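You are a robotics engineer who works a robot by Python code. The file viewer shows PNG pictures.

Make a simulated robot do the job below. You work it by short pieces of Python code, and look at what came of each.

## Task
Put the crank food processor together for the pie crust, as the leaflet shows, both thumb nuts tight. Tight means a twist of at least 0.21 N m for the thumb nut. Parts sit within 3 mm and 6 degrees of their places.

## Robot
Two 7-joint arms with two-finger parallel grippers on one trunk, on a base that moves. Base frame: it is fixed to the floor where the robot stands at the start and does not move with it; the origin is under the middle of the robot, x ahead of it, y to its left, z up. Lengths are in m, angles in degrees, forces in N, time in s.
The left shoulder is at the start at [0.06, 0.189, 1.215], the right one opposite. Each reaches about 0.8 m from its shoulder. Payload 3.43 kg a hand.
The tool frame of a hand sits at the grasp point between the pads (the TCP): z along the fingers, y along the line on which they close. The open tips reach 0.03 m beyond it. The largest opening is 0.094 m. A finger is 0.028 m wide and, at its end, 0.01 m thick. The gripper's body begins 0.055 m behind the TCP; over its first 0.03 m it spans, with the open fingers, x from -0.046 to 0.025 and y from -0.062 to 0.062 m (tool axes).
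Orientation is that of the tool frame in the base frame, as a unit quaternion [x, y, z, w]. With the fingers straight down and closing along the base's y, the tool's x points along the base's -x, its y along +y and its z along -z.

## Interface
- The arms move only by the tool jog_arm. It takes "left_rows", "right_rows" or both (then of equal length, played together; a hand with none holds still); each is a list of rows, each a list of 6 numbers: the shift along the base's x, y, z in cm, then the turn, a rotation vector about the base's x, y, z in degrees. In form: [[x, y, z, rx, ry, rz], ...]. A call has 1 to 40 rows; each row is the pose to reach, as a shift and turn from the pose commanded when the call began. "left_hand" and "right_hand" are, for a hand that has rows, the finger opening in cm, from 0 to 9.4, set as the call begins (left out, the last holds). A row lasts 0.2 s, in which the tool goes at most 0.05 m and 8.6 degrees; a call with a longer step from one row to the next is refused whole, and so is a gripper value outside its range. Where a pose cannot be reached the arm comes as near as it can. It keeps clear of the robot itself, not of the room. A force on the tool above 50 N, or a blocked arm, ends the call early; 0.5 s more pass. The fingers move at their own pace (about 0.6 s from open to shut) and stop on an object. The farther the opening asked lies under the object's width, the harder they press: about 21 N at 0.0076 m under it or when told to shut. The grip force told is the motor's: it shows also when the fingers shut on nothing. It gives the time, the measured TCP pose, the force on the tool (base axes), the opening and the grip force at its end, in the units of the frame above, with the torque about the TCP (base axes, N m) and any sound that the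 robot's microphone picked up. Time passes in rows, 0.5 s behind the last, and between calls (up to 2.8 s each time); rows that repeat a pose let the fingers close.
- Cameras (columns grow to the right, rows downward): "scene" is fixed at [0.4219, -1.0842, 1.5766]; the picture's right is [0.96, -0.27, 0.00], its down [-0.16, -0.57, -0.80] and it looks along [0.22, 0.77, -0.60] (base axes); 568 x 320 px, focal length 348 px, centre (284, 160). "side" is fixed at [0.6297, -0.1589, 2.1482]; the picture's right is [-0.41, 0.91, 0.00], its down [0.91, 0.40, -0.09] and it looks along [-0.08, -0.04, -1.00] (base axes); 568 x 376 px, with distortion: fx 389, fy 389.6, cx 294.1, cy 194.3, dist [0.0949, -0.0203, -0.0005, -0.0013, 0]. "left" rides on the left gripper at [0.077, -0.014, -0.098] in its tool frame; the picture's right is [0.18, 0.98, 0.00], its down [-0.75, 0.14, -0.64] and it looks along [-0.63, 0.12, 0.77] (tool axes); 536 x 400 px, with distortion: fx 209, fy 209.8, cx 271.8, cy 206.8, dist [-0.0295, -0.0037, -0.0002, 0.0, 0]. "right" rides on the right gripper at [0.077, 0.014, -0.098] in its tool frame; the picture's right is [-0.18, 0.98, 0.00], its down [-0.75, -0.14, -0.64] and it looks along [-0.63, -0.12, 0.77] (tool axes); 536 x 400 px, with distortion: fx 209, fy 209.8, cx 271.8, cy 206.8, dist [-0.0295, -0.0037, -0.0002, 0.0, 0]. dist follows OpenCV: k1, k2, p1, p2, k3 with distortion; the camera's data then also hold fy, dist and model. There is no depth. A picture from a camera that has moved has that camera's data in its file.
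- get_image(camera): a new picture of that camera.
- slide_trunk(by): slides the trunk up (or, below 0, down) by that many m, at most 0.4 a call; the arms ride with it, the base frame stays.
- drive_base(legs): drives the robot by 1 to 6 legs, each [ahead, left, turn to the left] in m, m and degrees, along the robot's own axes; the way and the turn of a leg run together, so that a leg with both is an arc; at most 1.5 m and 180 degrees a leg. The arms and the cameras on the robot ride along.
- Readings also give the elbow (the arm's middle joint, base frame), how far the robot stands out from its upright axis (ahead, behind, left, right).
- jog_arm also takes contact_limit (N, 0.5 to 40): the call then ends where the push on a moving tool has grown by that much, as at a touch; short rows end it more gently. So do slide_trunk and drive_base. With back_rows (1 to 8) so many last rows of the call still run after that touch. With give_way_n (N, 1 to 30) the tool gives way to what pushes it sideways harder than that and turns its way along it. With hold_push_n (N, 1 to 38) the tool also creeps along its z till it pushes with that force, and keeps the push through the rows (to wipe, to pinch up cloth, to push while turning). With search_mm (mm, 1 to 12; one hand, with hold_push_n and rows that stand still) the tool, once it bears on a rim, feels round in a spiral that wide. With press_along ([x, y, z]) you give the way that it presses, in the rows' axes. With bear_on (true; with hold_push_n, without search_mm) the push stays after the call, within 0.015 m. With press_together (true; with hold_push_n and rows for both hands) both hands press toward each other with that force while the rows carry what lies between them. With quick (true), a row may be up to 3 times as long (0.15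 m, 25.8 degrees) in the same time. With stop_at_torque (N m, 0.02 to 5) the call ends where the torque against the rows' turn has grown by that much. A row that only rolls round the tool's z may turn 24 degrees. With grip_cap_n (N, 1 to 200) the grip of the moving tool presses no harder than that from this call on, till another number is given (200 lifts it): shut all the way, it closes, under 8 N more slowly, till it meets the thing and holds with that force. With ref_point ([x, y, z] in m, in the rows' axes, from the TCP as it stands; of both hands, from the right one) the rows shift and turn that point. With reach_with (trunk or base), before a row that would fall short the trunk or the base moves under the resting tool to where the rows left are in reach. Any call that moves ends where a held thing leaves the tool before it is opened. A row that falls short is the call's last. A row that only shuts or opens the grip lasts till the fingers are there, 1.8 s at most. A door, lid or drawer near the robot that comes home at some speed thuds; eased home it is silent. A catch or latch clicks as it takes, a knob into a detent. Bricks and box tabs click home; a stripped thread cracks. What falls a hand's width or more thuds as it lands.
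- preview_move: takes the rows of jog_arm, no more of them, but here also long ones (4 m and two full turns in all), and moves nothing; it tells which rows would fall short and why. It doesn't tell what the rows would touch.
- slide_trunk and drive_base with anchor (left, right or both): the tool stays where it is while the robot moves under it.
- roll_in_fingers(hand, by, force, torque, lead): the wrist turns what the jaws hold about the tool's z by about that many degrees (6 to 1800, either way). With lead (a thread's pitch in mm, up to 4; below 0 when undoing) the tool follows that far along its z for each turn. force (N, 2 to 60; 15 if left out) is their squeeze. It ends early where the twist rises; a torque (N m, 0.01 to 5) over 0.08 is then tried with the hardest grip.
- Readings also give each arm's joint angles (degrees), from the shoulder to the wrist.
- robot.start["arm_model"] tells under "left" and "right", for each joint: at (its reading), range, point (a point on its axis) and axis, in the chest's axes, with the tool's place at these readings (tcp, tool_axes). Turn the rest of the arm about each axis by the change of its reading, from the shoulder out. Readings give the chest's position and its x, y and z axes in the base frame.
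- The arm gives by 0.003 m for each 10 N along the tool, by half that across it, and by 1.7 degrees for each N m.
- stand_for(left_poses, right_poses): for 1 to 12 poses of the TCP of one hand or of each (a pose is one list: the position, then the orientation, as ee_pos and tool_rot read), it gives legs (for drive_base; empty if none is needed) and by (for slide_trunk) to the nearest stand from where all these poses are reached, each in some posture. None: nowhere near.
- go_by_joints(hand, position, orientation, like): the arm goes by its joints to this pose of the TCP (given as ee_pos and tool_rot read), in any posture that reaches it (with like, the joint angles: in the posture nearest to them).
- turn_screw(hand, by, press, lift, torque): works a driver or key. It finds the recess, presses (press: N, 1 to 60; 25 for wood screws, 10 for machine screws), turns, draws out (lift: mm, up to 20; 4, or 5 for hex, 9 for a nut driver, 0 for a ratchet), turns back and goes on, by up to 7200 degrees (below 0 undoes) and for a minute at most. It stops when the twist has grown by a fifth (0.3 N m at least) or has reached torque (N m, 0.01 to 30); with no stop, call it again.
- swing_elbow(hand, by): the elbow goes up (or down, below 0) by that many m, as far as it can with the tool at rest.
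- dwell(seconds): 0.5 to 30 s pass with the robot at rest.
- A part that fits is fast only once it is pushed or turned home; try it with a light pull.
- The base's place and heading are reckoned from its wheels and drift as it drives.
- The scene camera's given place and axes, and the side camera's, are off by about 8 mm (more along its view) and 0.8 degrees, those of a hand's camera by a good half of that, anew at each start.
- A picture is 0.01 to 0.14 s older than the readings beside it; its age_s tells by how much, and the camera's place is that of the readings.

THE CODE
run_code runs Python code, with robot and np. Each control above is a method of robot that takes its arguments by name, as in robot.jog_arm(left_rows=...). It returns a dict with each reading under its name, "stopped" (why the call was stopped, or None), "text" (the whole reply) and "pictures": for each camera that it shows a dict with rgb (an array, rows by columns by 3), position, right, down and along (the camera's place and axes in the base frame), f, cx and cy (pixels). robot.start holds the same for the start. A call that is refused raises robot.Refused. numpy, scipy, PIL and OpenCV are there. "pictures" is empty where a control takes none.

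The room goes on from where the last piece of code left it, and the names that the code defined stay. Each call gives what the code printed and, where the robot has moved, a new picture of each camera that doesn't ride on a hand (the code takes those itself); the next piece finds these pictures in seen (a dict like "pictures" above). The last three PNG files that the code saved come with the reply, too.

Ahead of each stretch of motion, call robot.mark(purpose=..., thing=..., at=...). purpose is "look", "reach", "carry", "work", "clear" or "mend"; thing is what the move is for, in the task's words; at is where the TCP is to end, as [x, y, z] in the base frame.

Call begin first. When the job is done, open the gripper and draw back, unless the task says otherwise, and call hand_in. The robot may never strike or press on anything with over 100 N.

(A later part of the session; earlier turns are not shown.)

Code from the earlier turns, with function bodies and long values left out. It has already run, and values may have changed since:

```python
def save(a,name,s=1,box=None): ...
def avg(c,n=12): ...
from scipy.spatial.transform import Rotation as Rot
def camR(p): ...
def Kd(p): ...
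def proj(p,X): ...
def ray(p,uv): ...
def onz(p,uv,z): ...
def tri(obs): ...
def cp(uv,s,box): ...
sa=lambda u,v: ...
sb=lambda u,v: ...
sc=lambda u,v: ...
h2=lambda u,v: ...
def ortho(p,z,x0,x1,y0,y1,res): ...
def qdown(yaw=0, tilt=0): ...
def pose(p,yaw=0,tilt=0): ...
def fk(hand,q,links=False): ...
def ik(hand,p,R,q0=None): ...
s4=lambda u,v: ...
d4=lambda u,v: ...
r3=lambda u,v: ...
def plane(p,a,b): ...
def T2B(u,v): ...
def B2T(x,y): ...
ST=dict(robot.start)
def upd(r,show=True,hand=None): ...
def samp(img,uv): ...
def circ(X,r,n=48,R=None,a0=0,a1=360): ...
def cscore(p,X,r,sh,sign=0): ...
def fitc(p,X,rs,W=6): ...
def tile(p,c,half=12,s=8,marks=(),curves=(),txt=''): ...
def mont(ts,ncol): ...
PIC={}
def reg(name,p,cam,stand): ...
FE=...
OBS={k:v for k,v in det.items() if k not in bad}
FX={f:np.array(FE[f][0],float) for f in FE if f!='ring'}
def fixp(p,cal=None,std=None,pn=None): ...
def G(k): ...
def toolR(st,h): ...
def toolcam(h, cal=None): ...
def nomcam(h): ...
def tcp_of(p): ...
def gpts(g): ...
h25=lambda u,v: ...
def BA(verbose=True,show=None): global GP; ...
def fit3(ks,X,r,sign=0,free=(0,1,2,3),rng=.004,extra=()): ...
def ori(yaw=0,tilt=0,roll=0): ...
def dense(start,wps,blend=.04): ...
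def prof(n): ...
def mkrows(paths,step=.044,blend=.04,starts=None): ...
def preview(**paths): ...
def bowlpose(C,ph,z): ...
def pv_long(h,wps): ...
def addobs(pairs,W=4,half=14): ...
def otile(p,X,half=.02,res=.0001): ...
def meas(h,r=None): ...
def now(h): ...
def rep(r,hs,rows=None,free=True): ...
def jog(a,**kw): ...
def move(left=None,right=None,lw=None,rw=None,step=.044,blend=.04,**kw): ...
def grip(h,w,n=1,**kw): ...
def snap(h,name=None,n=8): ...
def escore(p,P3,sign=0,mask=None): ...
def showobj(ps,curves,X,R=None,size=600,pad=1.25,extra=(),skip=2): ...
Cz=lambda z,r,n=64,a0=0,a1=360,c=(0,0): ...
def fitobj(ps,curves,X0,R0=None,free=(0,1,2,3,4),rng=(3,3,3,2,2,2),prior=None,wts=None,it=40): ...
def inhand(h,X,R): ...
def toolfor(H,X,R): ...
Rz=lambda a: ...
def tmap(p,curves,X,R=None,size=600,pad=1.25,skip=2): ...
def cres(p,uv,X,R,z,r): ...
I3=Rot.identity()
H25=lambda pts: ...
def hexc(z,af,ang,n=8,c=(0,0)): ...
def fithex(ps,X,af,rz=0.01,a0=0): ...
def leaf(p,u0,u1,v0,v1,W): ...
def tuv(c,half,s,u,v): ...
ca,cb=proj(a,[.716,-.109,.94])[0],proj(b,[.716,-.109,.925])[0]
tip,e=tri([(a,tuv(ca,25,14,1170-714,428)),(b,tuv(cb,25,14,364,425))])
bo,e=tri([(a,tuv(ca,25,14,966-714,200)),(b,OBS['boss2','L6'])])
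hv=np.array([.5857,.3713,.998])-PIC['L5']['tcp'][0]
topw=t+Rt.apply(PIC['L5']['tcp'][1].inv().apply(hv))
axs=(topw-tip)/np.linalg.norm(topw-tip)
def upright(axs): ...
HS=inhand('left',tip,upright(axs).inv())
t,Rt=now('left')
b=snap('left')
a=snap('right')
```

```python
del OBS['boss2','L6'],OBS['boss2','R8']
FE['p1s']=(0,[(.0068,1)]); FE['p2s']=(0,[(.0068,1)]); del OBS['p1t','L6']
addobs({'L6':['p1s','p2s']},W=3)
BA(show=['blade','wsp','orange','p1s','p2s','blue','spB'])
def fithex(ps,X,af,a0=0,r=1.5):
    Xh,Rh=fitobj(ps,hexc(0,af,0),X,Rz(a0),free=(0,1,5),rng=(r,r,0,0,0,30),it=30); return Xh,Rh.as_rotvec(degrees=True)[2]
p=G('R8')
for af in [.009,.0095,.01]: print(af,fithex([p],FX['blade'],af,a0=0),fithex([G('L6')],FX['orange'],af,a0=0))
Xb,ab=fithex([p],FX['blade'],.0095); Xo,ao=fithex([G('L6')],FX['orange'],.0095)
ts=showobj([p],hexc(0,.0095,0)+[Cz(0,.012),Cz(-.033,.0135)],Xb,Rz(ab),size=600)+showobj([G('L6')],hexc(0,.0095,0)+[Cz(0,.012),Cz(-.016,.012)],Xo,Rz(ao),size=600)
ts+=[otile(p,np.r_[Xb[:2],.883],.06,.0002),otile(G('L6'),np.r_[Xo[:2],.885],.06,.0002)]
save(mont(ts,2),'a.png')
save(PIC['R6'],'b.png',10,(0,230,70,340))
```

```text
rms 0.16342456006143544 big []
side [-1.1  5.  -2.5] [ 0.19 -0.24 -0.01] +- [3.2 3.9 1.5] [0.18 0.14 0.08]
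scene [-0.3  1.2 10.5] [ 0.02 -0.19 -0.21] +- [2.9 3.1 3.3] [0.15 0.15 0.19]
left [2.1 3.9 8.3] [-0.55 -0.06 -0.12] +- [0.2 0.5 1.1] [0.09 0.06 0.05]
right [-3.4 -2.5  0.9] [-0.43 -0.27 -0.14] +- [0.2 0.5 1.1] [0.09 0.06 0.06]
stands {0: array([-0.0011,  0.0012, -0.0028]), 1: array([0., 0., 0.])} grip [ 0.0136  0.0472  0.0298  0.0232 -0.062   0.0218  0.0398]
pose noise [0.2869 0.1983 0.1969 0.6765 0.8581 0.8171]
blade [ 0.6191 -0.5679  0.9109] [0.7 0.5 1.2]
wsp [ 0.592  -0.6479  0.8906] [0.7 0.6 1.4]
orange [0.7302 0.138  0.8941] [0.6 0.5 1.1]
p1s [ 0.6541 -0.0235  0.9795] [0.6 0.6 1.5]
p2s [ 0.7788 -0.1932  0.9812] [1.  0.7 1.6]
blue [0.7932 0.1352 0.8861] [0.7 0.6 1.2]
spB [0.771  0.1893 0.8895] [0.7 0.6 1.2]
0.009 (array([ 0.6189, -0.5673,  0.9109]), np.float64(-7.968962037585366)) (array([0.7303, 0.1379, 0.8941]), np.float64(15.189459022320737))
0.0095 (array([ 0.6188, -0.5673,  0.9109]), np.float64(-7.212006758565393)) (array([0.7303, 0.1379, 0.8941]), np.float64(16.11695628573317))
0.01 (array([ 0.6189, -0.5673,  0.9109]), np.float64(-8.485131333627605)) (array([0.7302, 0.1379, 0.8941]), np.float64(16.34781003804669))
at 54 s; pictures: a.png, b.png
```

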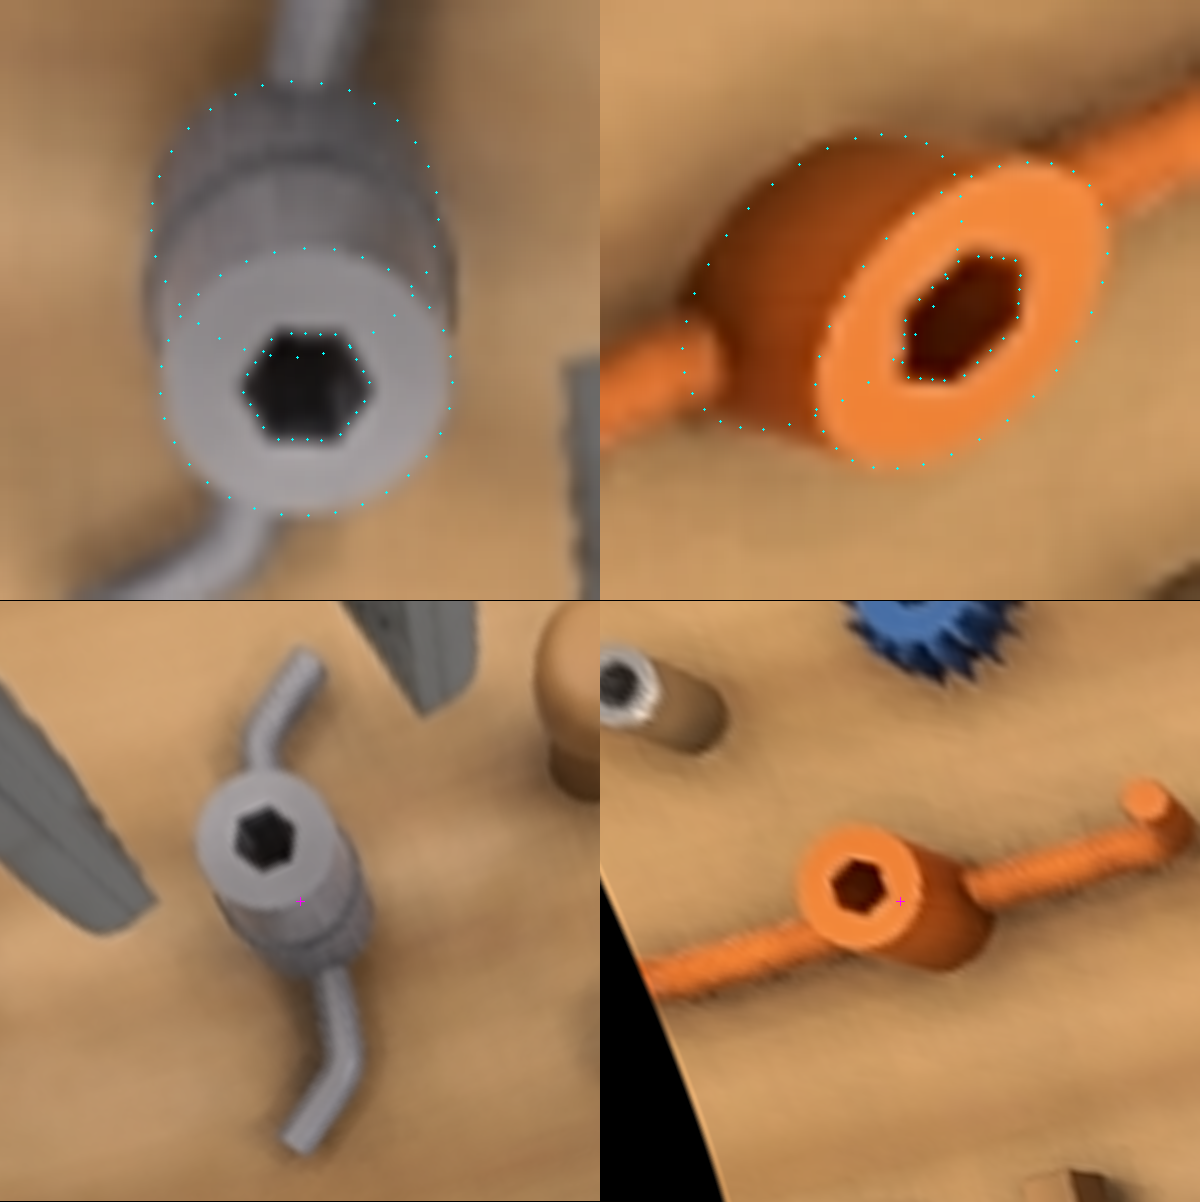

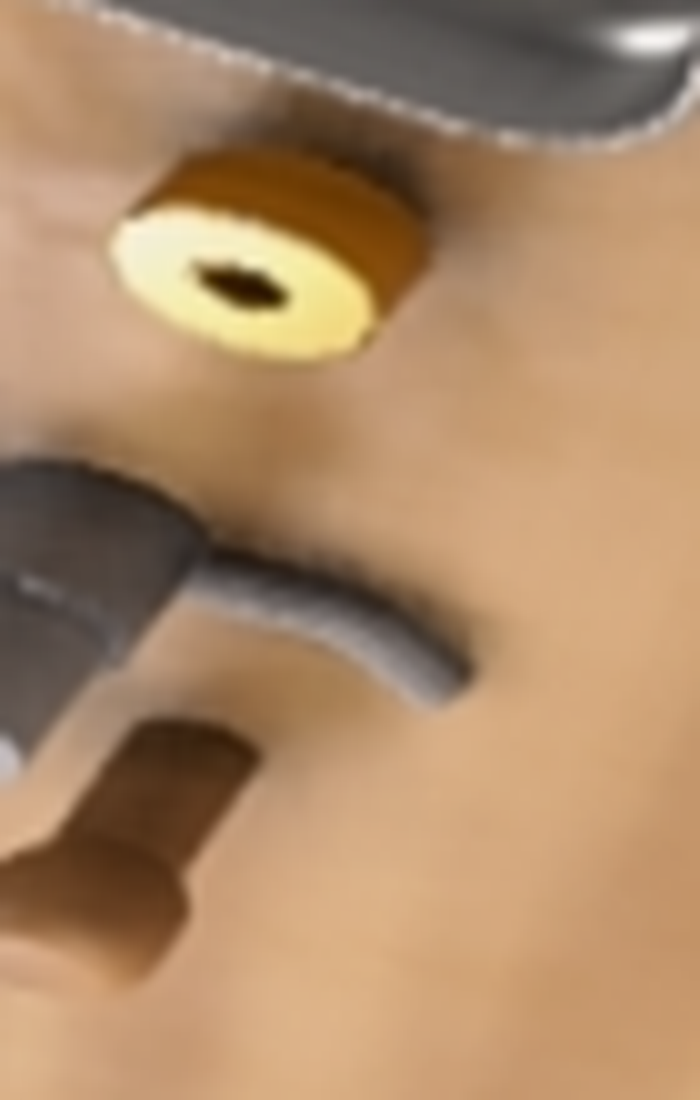

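```python
def move(left=None,right=None,lw=None,rw=None,step=.044,blend=.04,wait=0,check=True,**kw):
    a=mkrows({h:w for h,w in(('left',left),('right',right)) if w},step,blend)
    for k in a: a[k]=[[0.]*6]*wait+a[k]
    if check:
        r=robot.preview_move(**a)
        if 'every row' not in r['text']: raise RuntimeError(r['text'])
    if lw is not None: a['left_hand']=lw
    if rw is not None: a['right_hand']=rw
    return jog(a,**kw)
SHAFT_HEX=-23.9
t,Rt=now('left'); o=FX['orange']
robot.mark(purpose='clear',thing='shaft',at=[float(t[0]),float(t[1]),1.08])
c0=ST['clock']
move(left=[([t[0],t[1],1.075],ori(-24))],lw=3.8,wait=1,step=.035); print(ST['clock']-c0)
b=snap('left','L7'); 
robot.mark(purpose='reach',thing='blade',at=[.6189,-.5673,.929])
move(left=[([.725,.06,1.075],ori(-45)),([o[0],o[1],1.02],ori(-60)),([o[0],o[1],.96],ori(-60))],right=[([.6189,-.5673,.96],ori(60)),([.6189,-.5673,.929],ori(60))])
a=snap('right','R10'); snap('left','L8')
save(mont([tile(b,proj(b,[.715,-.109,1.0])[0],60,5),tile(a,proj(a,[.619,-.567,.91])[0],60,5)],2),'a.png'); save(PIC['L8'],'b.png',2.5)
```

```text
left tcp [ 0.7116 -0.1081  1.0715] inn [-2.   0.3 -3.5] rd-cam [ 0.9 -0.3  1.3] yaw -23.1 z [-0.001  0.004 -1.   ] F [-0.8, -0.2, -0.2] T [-0.03, 0.01, 0.0] w 0.0377 g 0.1 q [-22.6, 57.8, -0.2, 81.4, -0.4, 41.0, -10.5]
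2.3000000000000043
left tcp [0.7307 0.138  0.9603] inn [1.1 0.1 0.7] rd-cam [-0.5 -1.8  0.8] yaw -60.0 z [-0.001  0.    -1.   ] F [0.2, 0.3, -0.6] T [0.02, -0.02, 0.02] w 0.0377 g 0.1 q [5.4, 77.4, 0.9, 61.7, -0.1, 40.0, -75.5]
right tcp [ 0.6187 -0.5675  0.9289] inn [-0.4 -0.6 -0.2] rd-cam [0.6 1.1 1.8] yaw 60.0 z [ 0.001 -0.001 -1.   ] F [-0.6, -0.3, 0.6] T [0.0, -0.01, -0.01] w 0.0419 g 0.0 q [41.6, 60.6, 16.4, 95.2, 1.5, 7.6, -92.7]
at 59 s; pictures: scene, side, a.png, b.png
```

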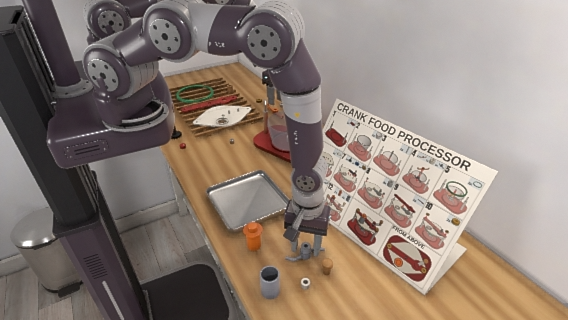

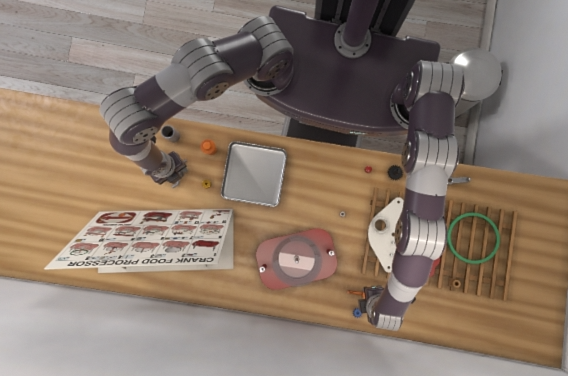

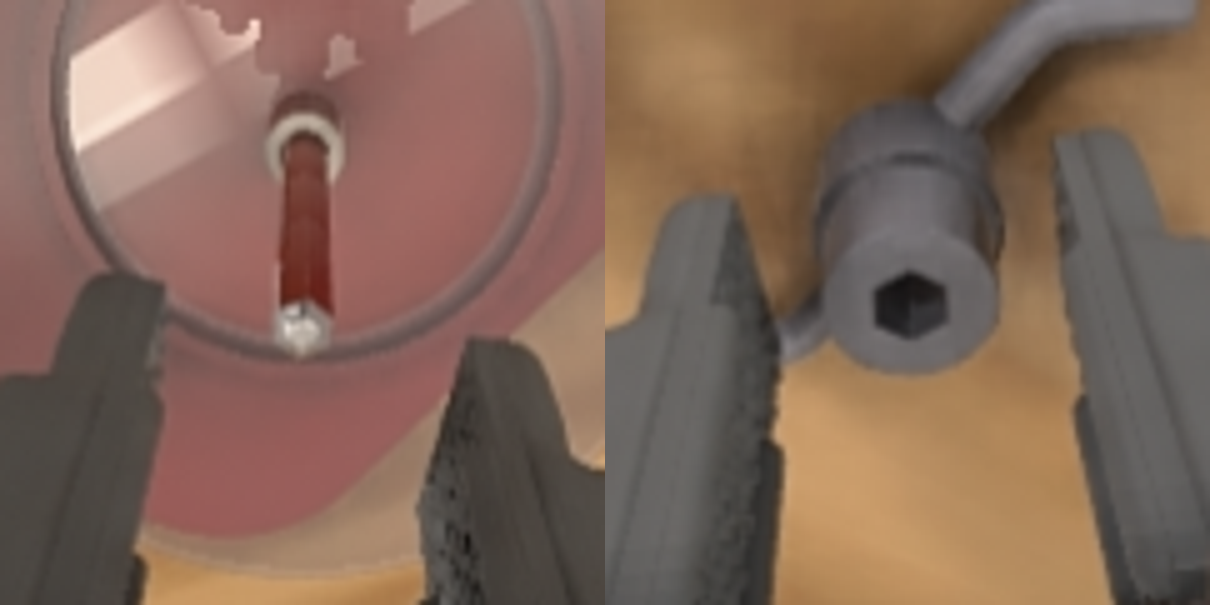

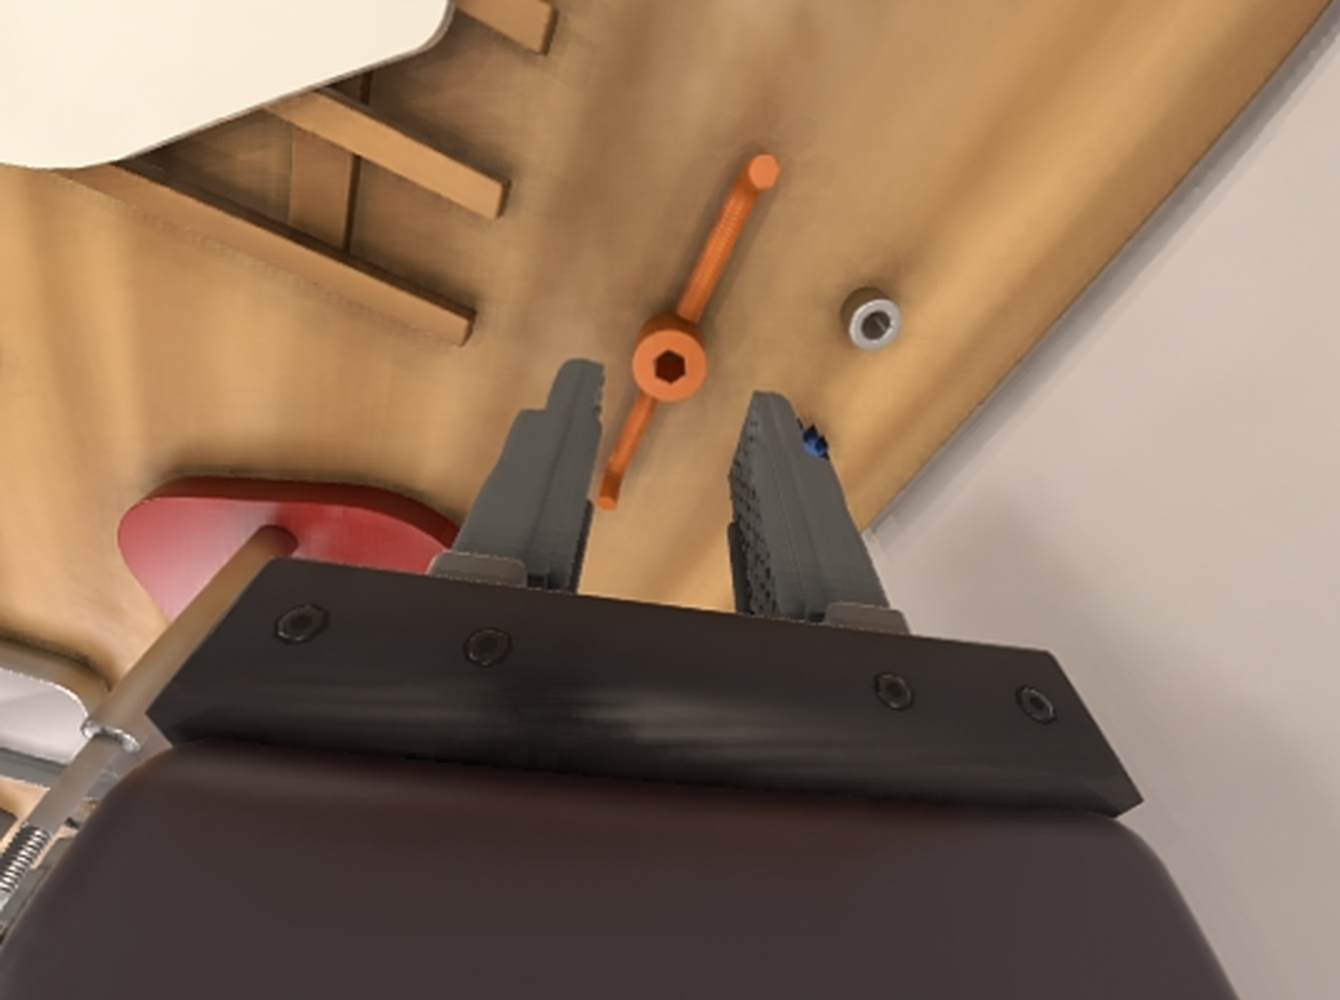

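```python
grip('right',0)
a=snap('right','R11'); Xb,ab=fithex([a],np.r_[.6189,-.5673,.911],.010,a0=-8); print('blade',Xb,ab)
HBl=inhand('right',Xb,Rz(ab))
b=G('L7'); stop_=tri([(b,tuv(proj(b,[.715,-.109,1.0])[0],60,5,302,328))]+[(G('side'),OBS['p1s','side'])][:0]+[(b,tuv(proj(b,[.715,-.109,1.0])[0],60,5,302,328))]) if False else None
ST_top=onz(b,tuv(proj(b,[.715,-.109,1.0])[0],60,5,302,328),1.0065); print('shaft top',ST_top, 'boss',onz(b,tuv(proj(b,[.715,-.109,1.0])[0],60,5,306,152),.9212))
tgt=toolfor(HBl,[ST_top[0],ST_top[1],1.082],Rz(SHAFT_HEX-60)); print(tgt[0])
robot.mark(purpose='carry',thing='blade',at=[float(tgt[0][0]),float(tgt[0][1]),.957])
t,Rt=now('right')
move(right=[([t[0]-.01,t[1]+.01,1.02],Rt),([.59,-.36,1.09],ori(25)),([.66,-.17,1.11],ori(-8)),tgt],blend=.06)
a=snap('right','R12'); save(a,'a.png',2.5)
s=snap('scene'); s=fixp(dict(robot.get_image(camera='scene')['pictures']['scene'],cam='scene',stand=0))
save(mont([tile(a,proj(a,[.715,-.109,1.03])[0],45,8),tile(s,proj(s,[.715,-.109,1.02])[0],30,12)],2),'b.png')
```

```text
right tcp [ 0.6187 -0.5678  0.929 ] inn [-0.1 -0.7  0.3] rd-cam [1.  2.2 0.6] yaw 60.0 z [ 0.001 -0.    -1.   ] F [0.31, 0.24, -0.18] T [0.04, 0.0, -0.01] w 0.0226 g 20.2 q [41.5, 60.7, 16.3, 95.1, 1.3, 7.8, -92.4]
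blade [ 0.619  -0.5673  0.911 ] -7.996139822431832
shaft top [ 0.7169 -0.1096  1.0065] boss [ 0.7145 -0.1089  0.9212]
[ 0.7163 -0.1095  1.1   ]
right tcp [ 0.7162 -0.1094  1.1   ] inn [-0.4  0.2  0. ] rd-cam [-0.7  2.2  2.5] yaw -15.8 z [-0. -0. -1.] F [-0.7, 0.2, -0.7] T [-0.02, 0.04, 0.03] w 0.0226 g 20.4 q [-22.1, 53.1, 2.6, 79.6, 0.0, 44.5, 48.0]
at 64 s; pictures: scene, side, a.png, b.png
```

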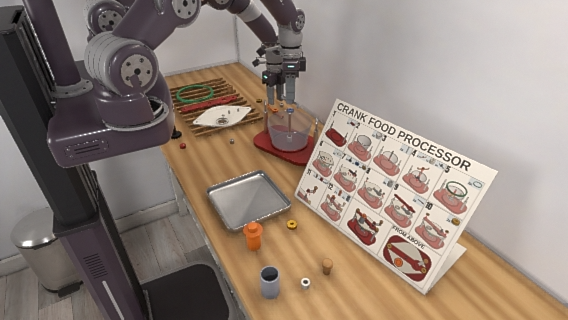

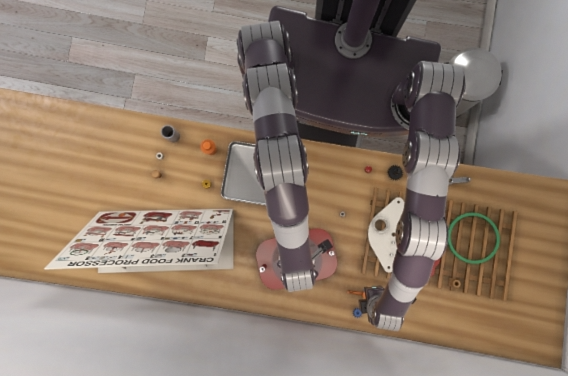

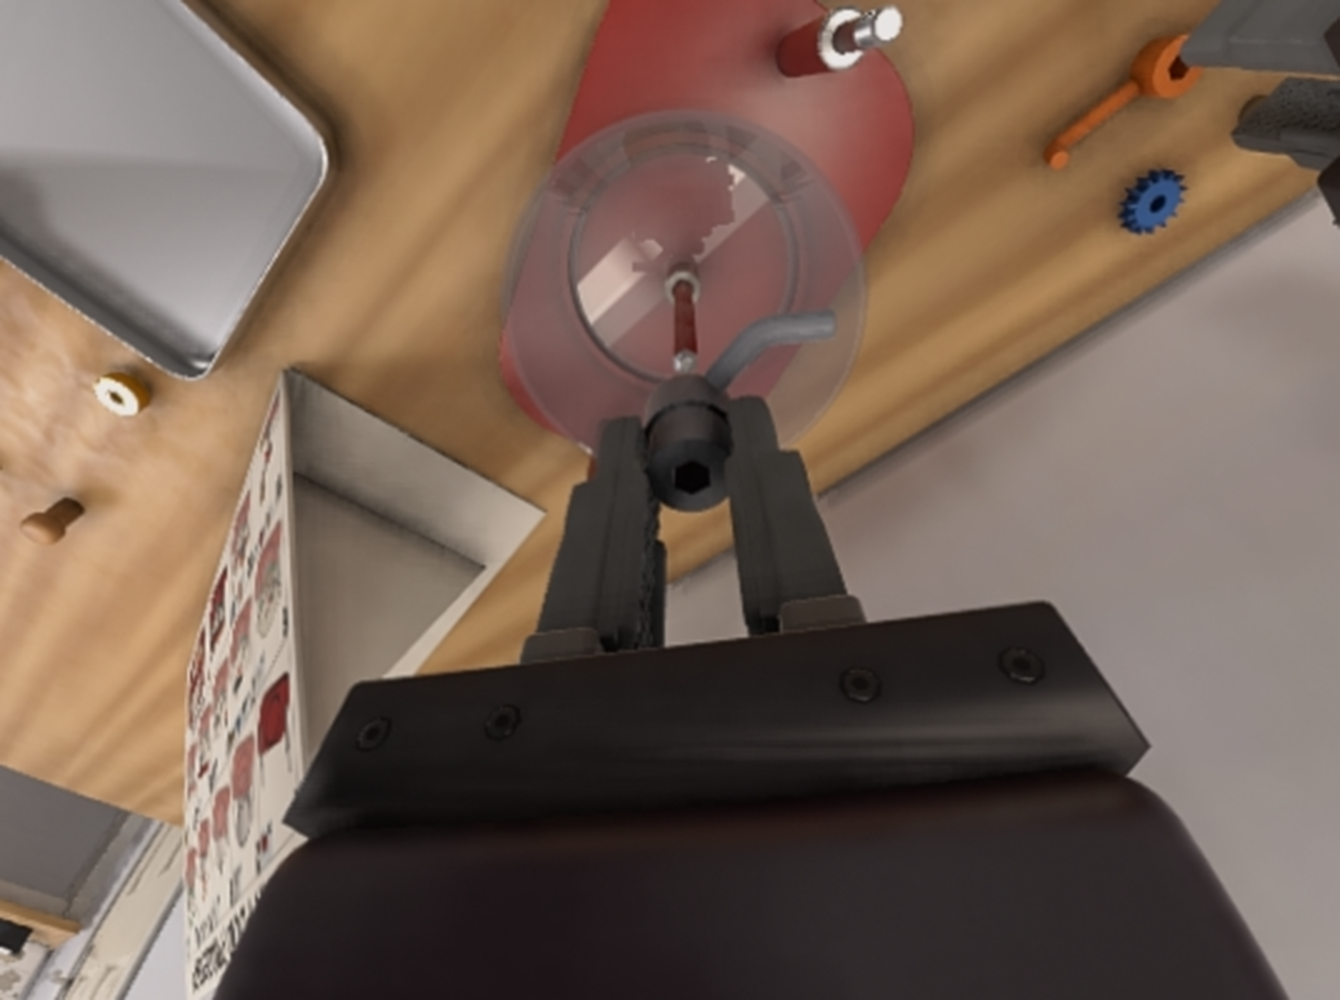

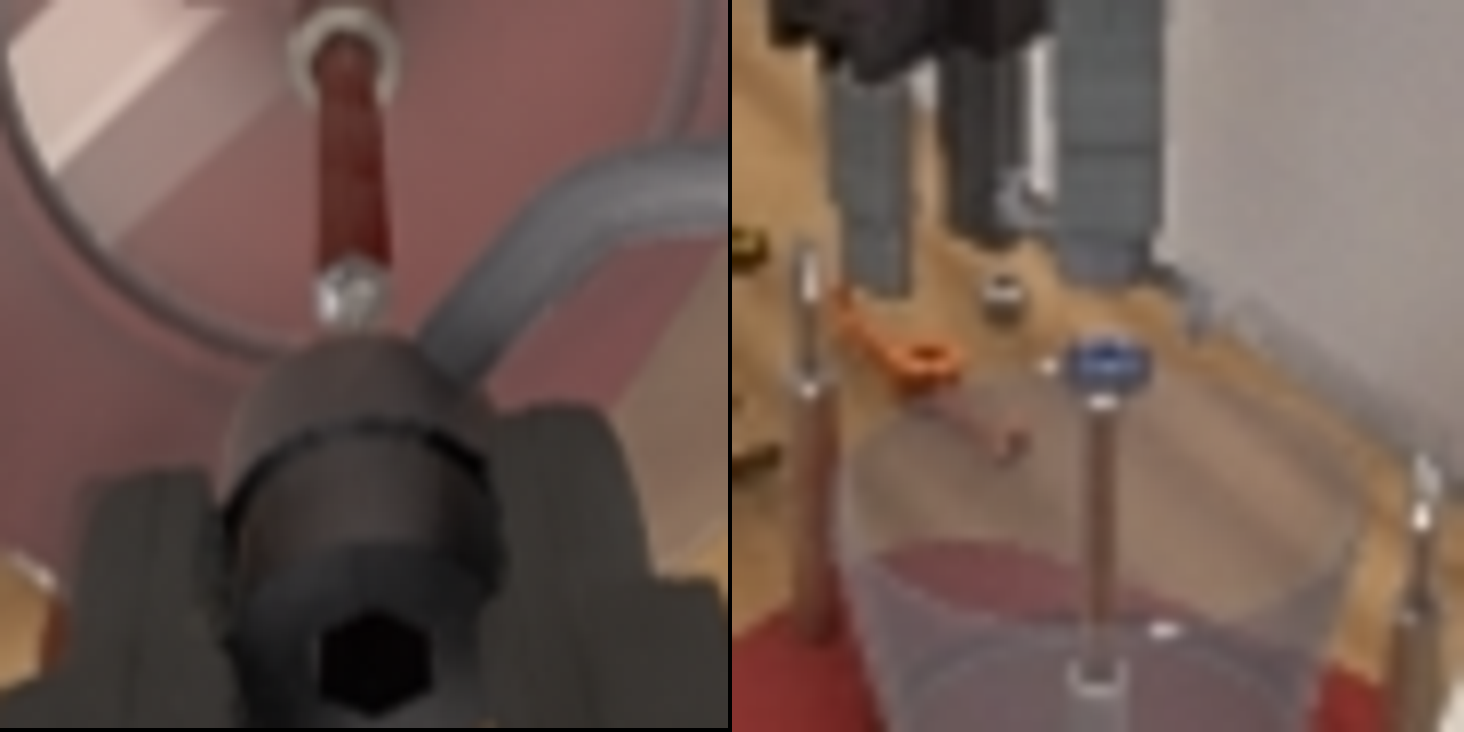

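```python
ua=tuv(proj(a,[.715,-.109,1.03])[0],45,8,352,298); us=tuv(proj(s,[.715,-.109,1.02])[0],30,12,1103-732,399); ub=tuv(proj(b,[.715,-.109,1.0])[0],60,5,302,328)
print(tri([(a,ua),(s,us),(b,ub)])); print(tri([(a,ua),(s,us)]))
for z in [1.004,1.006,1.008]: print(onz(a,ua,z),onz(b,ub,z),onz(s,us,z))
print('boss',onz(a,tuv(proj(a,[.715,-.109,1.03])[0],45,8,345,62),.9212))
t,Rt=now('right'); Xh=t+Rt.apply(HBl[0]); print(Xh,fithex([a],Xh,.010,a0=-24))
print('shaft hex',fithex([b],np.r_[onz(b,ub,1.004)],.009,a0=-24))
```

```text
(array([ 0.7162, -0.1098,  1.0098]), [array([0.6, 0.2]), array([-0.3,  0.1]), array([-0.4,  1. ])])
(array([ 0.7164, -0.1102,  1.0101]), [array([0.3, 0.8]), array([-0.2,  0.1])])
[ 0.7179 -0.1112  1.004 ] [ 0.718  -0.1099  1.004 ] [ 0.7205 -0.0992  1.004 ]
[ 0.7171 -0.1109  1.006 ] [ 0.7171 -0.1097  1.006 ] [ 0.7194 -0.1026  1.006 ]
[ 0.7164 -0.1105  1.008 ] [ 0.7162 -0.1095  1.008 ] [ 0.7184 -0.1061  1.008 ]
boss [ 0.7147 -0.1098  0.9212]
[ 0.7167 -0.1096  1.082 ] (array([ 0.7171, -0.1095,  1.082 ]), np.float64(-25.642049428776915))
shaft hex (array([ 0.718 , -0.1098,  1.004 ]), np.float64(-18.303479763914925))
at 64 s; pictures: none, as the robot has not moved
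```

```python
t,Rt=now('right'); R1_=Rz(2.5)*Rt
p1=t+[-.0005,-.0008,0]
move(right=[([p1[0],p1[1],1.051],R1_)],step=.025)
move(right=[([p1[0],p1[1],1.025],R1_),([p1[0]-.0013,p1[1]+.0003,.952],R1_)],step=.005,contact_limit=5)
a=snap('right','R13'); save(a,'a.png',2.5)
s=fixp(dict(robot.get_image(camera='scene')['pictures']['scene'],cam='scene',stand=0))
save(tile(s,proj(s,[.715,-.109,.98])[0],50,9),'b.png')
```

```text
right tcp [ 0.7157 -0.11    1.051 ] inn [0.1 0.6 0.1] rd-cam [-0.5  1.8 -0.1] yaw -13.3 z [ 0.002 -0.002 -1.   ] F [0.2, -0.5, -0.5] T [-0.02, -0.01, 0.01] w 0.0226 g 21.1 q [-22.2, 58.4, 4.6, 77.3, -0.6, 39.5, 46.4]
right tcp [ 0.7139 -0.1089  0.9719] inn None rd-cam [-0.1  1.2  0.2] yaw -13.4 z [ 0.002  0.001 -1.   ] F [0.8, 0.2, 0.4] T [0.01, 0.0, -0.03] w 0.0226 g 21.1 q [-22.2, 68.6, 6.7, 70.7, -0.1, 33.6, 46.1]
STOPPED: stopped in row 18 (right hand): the force on the tool changed by as much as was asked; the commanded pose now lies on the row's line, as far along as the tool got
at 69 s; pictures: scene, side, a.png, b.png
```

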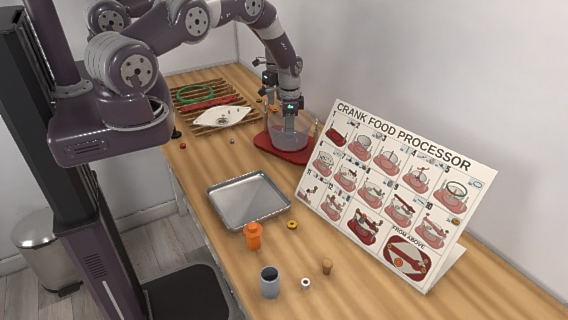

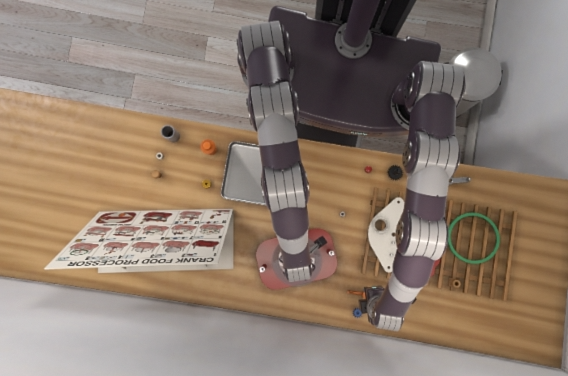

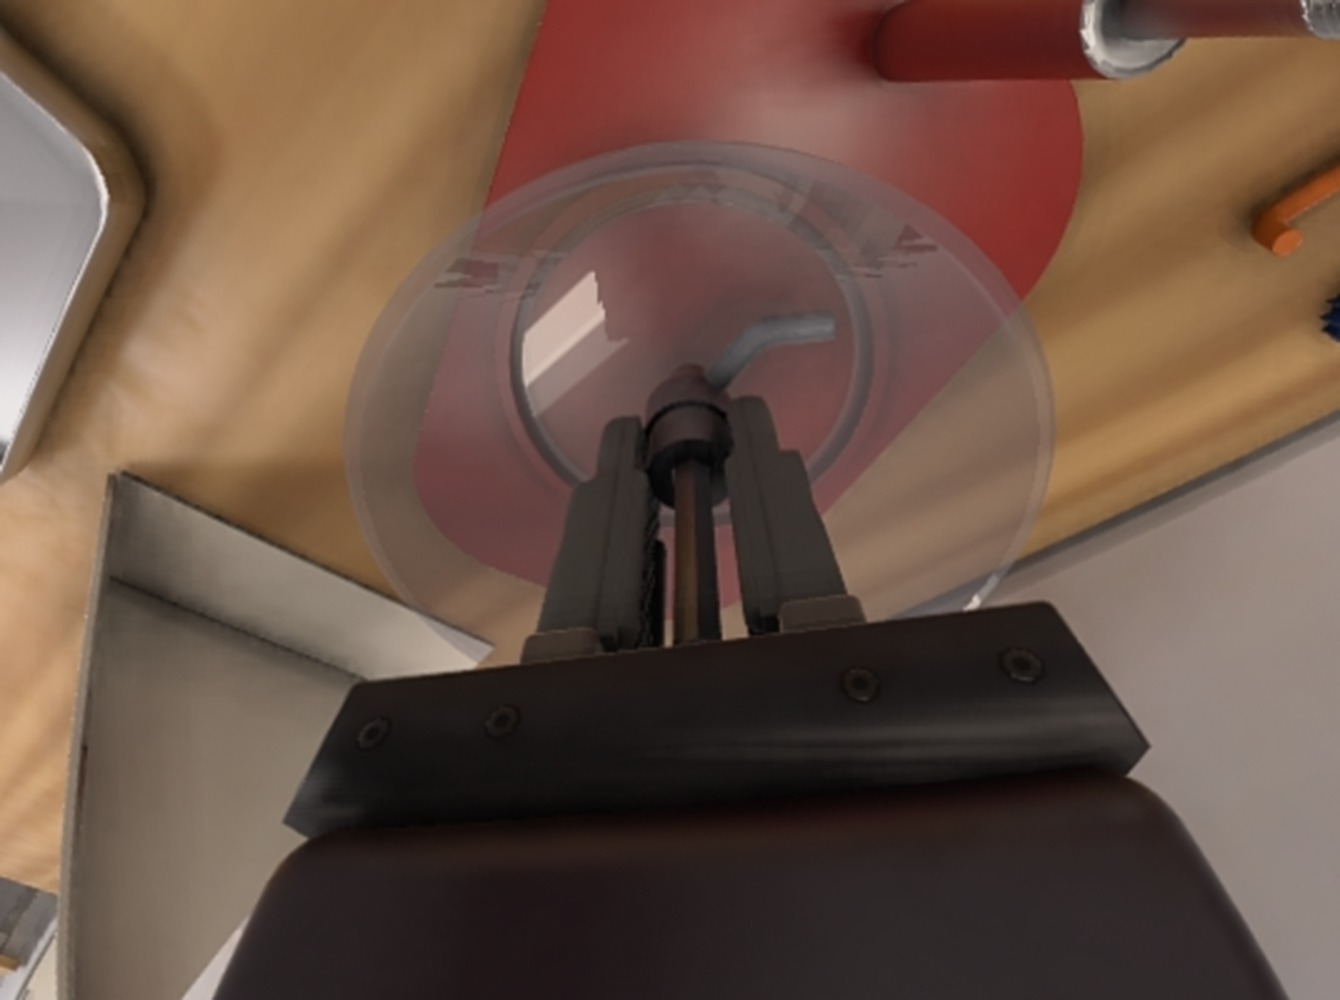

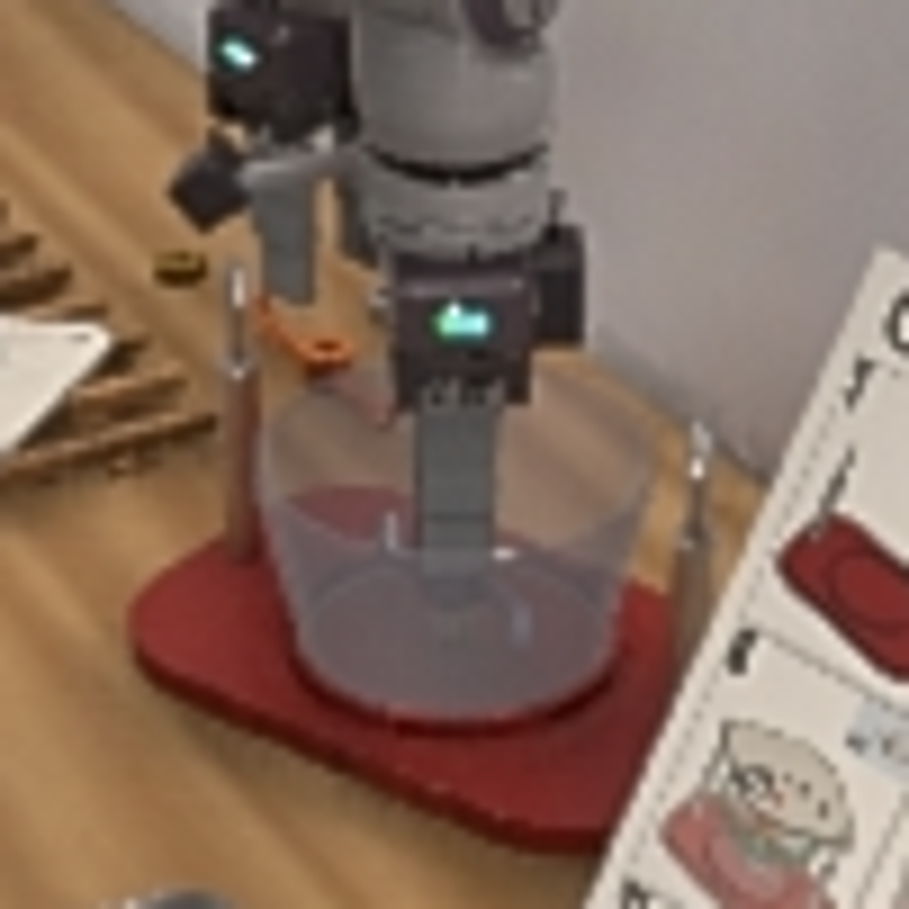

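```python
def wiggle(h,F=4,r=.08,n=8,rot=0,end=2,**kw):
    rows=[[r*np.cos(a_),r*np.sin(a_),0,0,0,rot*np.sin(a_)] for a_ in np.linspace(0,2*np.pi,n,endpoint=False)]+[[0]*6]*end
    return jog({h+'_rows':[[float(x) for x in q] for q in rows]},hold_push_n=F,press_along=[0,0,-1],**kw)
c0=ST['clock']; wiggle('right'); print(ST['clock']-c0)
a=snap('right','R14'); save(a,'a.png',2.5)
```

```text
right tcp [ 0.7149 -0.1099  0.96  ] inn None rd-cam [-0.2  2.5  0.3] yaw -13.5 z [ 0.003  0.002 -1.   ] F [0.2, 0.3, 2.4] T [0.02, -0.02, -0.03] w 0.0222 g 21.4 q [-22.1, 70.6, 6.8, 69.1, -0.1, 33.1, 46.0]
2.0999999999999943
at 72 s; pictures: scene, side, a.png
```

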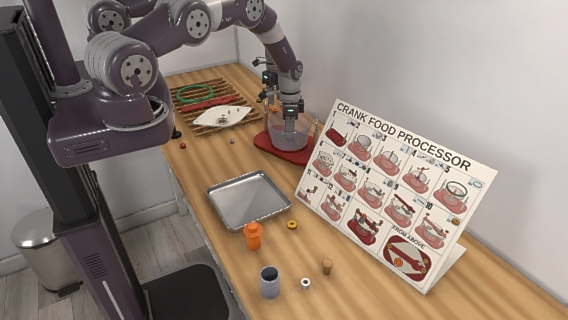

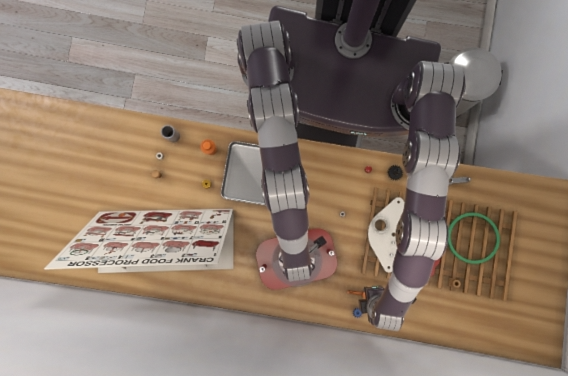

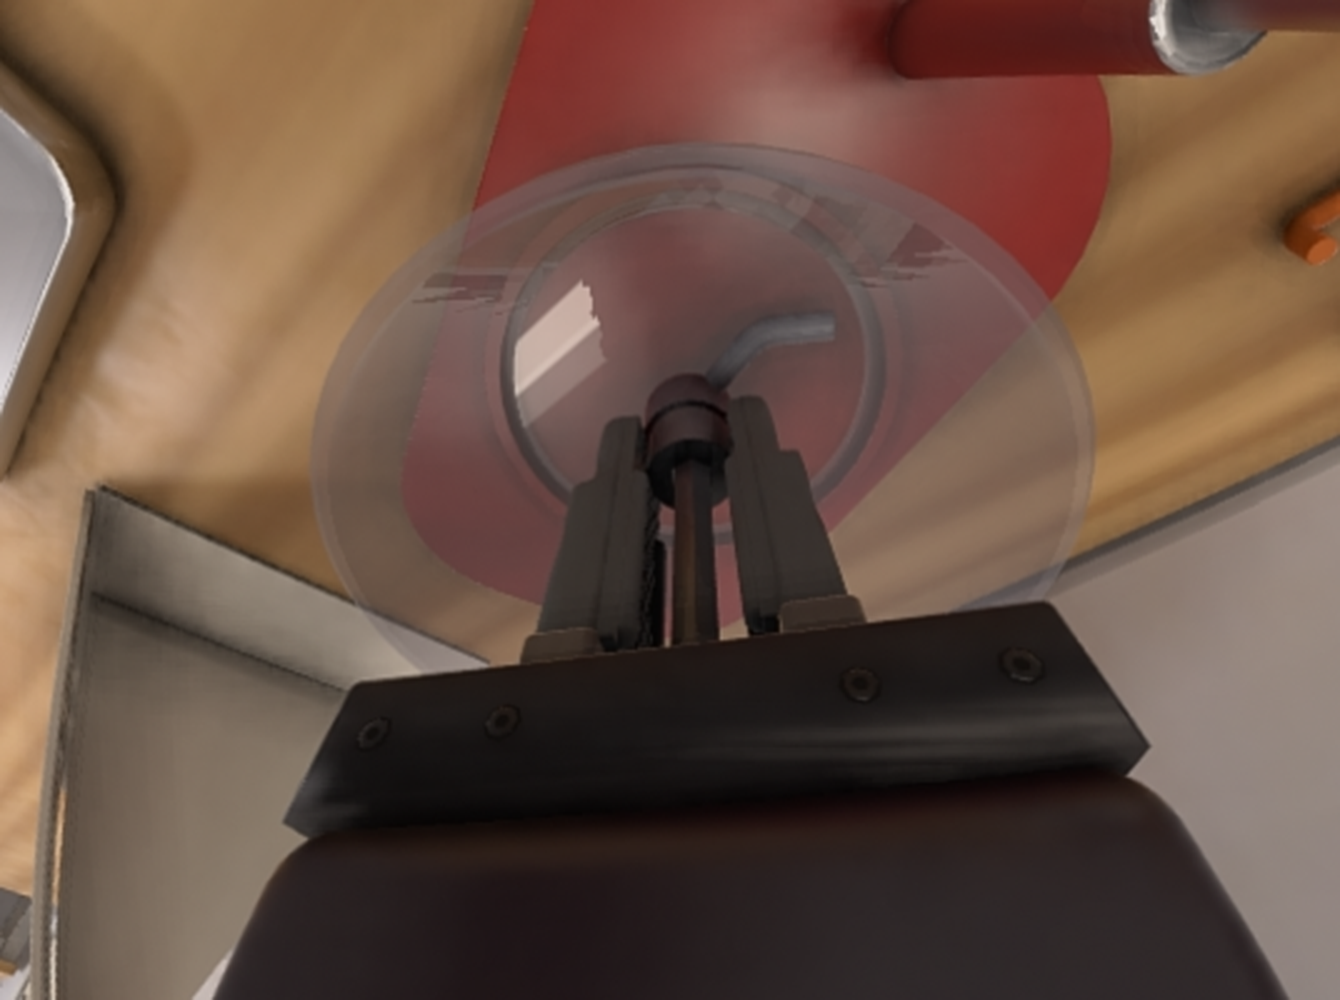

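```python
t,Rt=now('right')
robot.mark(purpose='clear',thing='blade',at=[float(t[0]),float(t[1]),1.08])
move(right=[([t[0],t[1],1.08],Rt)],rw=4.0,wait=1,step=.04)
a=snap('right','R15')
Xo,ao=fithex([G('L8')],FX['orange'],.010,a0=16); print(Xo,ao)
w=FX['wsp']
robot.mark(purpose='reach',thing='white spacer',at=[float(w[0]),float(w[1]),.911])
move(right=[([.65,-.19,1.10],ori(-10)),([.585,-.40,1.07],ori(0)),([w[0],w[1],1.03],ori(5)),([w[0],w[1],.95],ori(5))],left=[([Xo[0],Xo[1],.912],ori(-62))],blend=.06)
save(mont([tile(a,proj(a,[.715,-.109,.97])[0],70,5),tile(snap('right','R16'),[272,165],70,5)],2),'a.png')
snap('left','L9'); save(PIC['L9'],'b.png',2.5)
s=fixp(dict(avg('scene',6),cam='scene',stand=0))
save(mont(showobj([s],[Cz(.942,.012),Cz(.909,.0135),Cz(1.009,.004)],np.array([.715,-.1095,0]),size=700,pad=2),1),'c.png')
```

```text
right tcp [ 0.7147 -0.11    1.0794] inn [-0.5 -0.1 -1.5] rd-cam [-1.1  1.2 -1.3] yaw -13.5 z [ 0.003  0.001 -1.   ] F [0.0, 0.5, 0.0] T [-0.02, -0.02, 0.01] w 0.0406 g 0.0 q [-22.1, 54.0, 5.6, 78.6, -0.1, 41.5, 46.0]
[0.7294 0.1378 0.8941] 15.771360938085005
left tcp [0.7297 0.1377 0.9118] inn [ 0.7 -0.3 -0.4] rd-cam [-2.4 -1.6  0.5] yaw -62.0 z [ 0.     0.002 -1.   ] F [-0.5, -0.4, 0.1] T [0.01, -0.03, 0.03] w 0.0377 g 0.1 q [5.4, 85.7, 0.6, 54.5, -0.2, 38.9, -77.4]
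right tcp [ 0.5918 -0.6477  0.95  ] inn [-0.4  0.5 -0. ] rd-cam [-0.1  2.7  1.4] yaw 5.0 z [-0.001 -0.002 -1.   ] F [0.4, -0.9, -0.4] T [-0.02, 0.01, 0.03] w 0.0406 g 0.1 q [53.2, 56.5, 20.8, 87.5, -0.8, 15.0, -47.1]
at 78 s; pictures: scene, side, a.png, b.png, c.png
```

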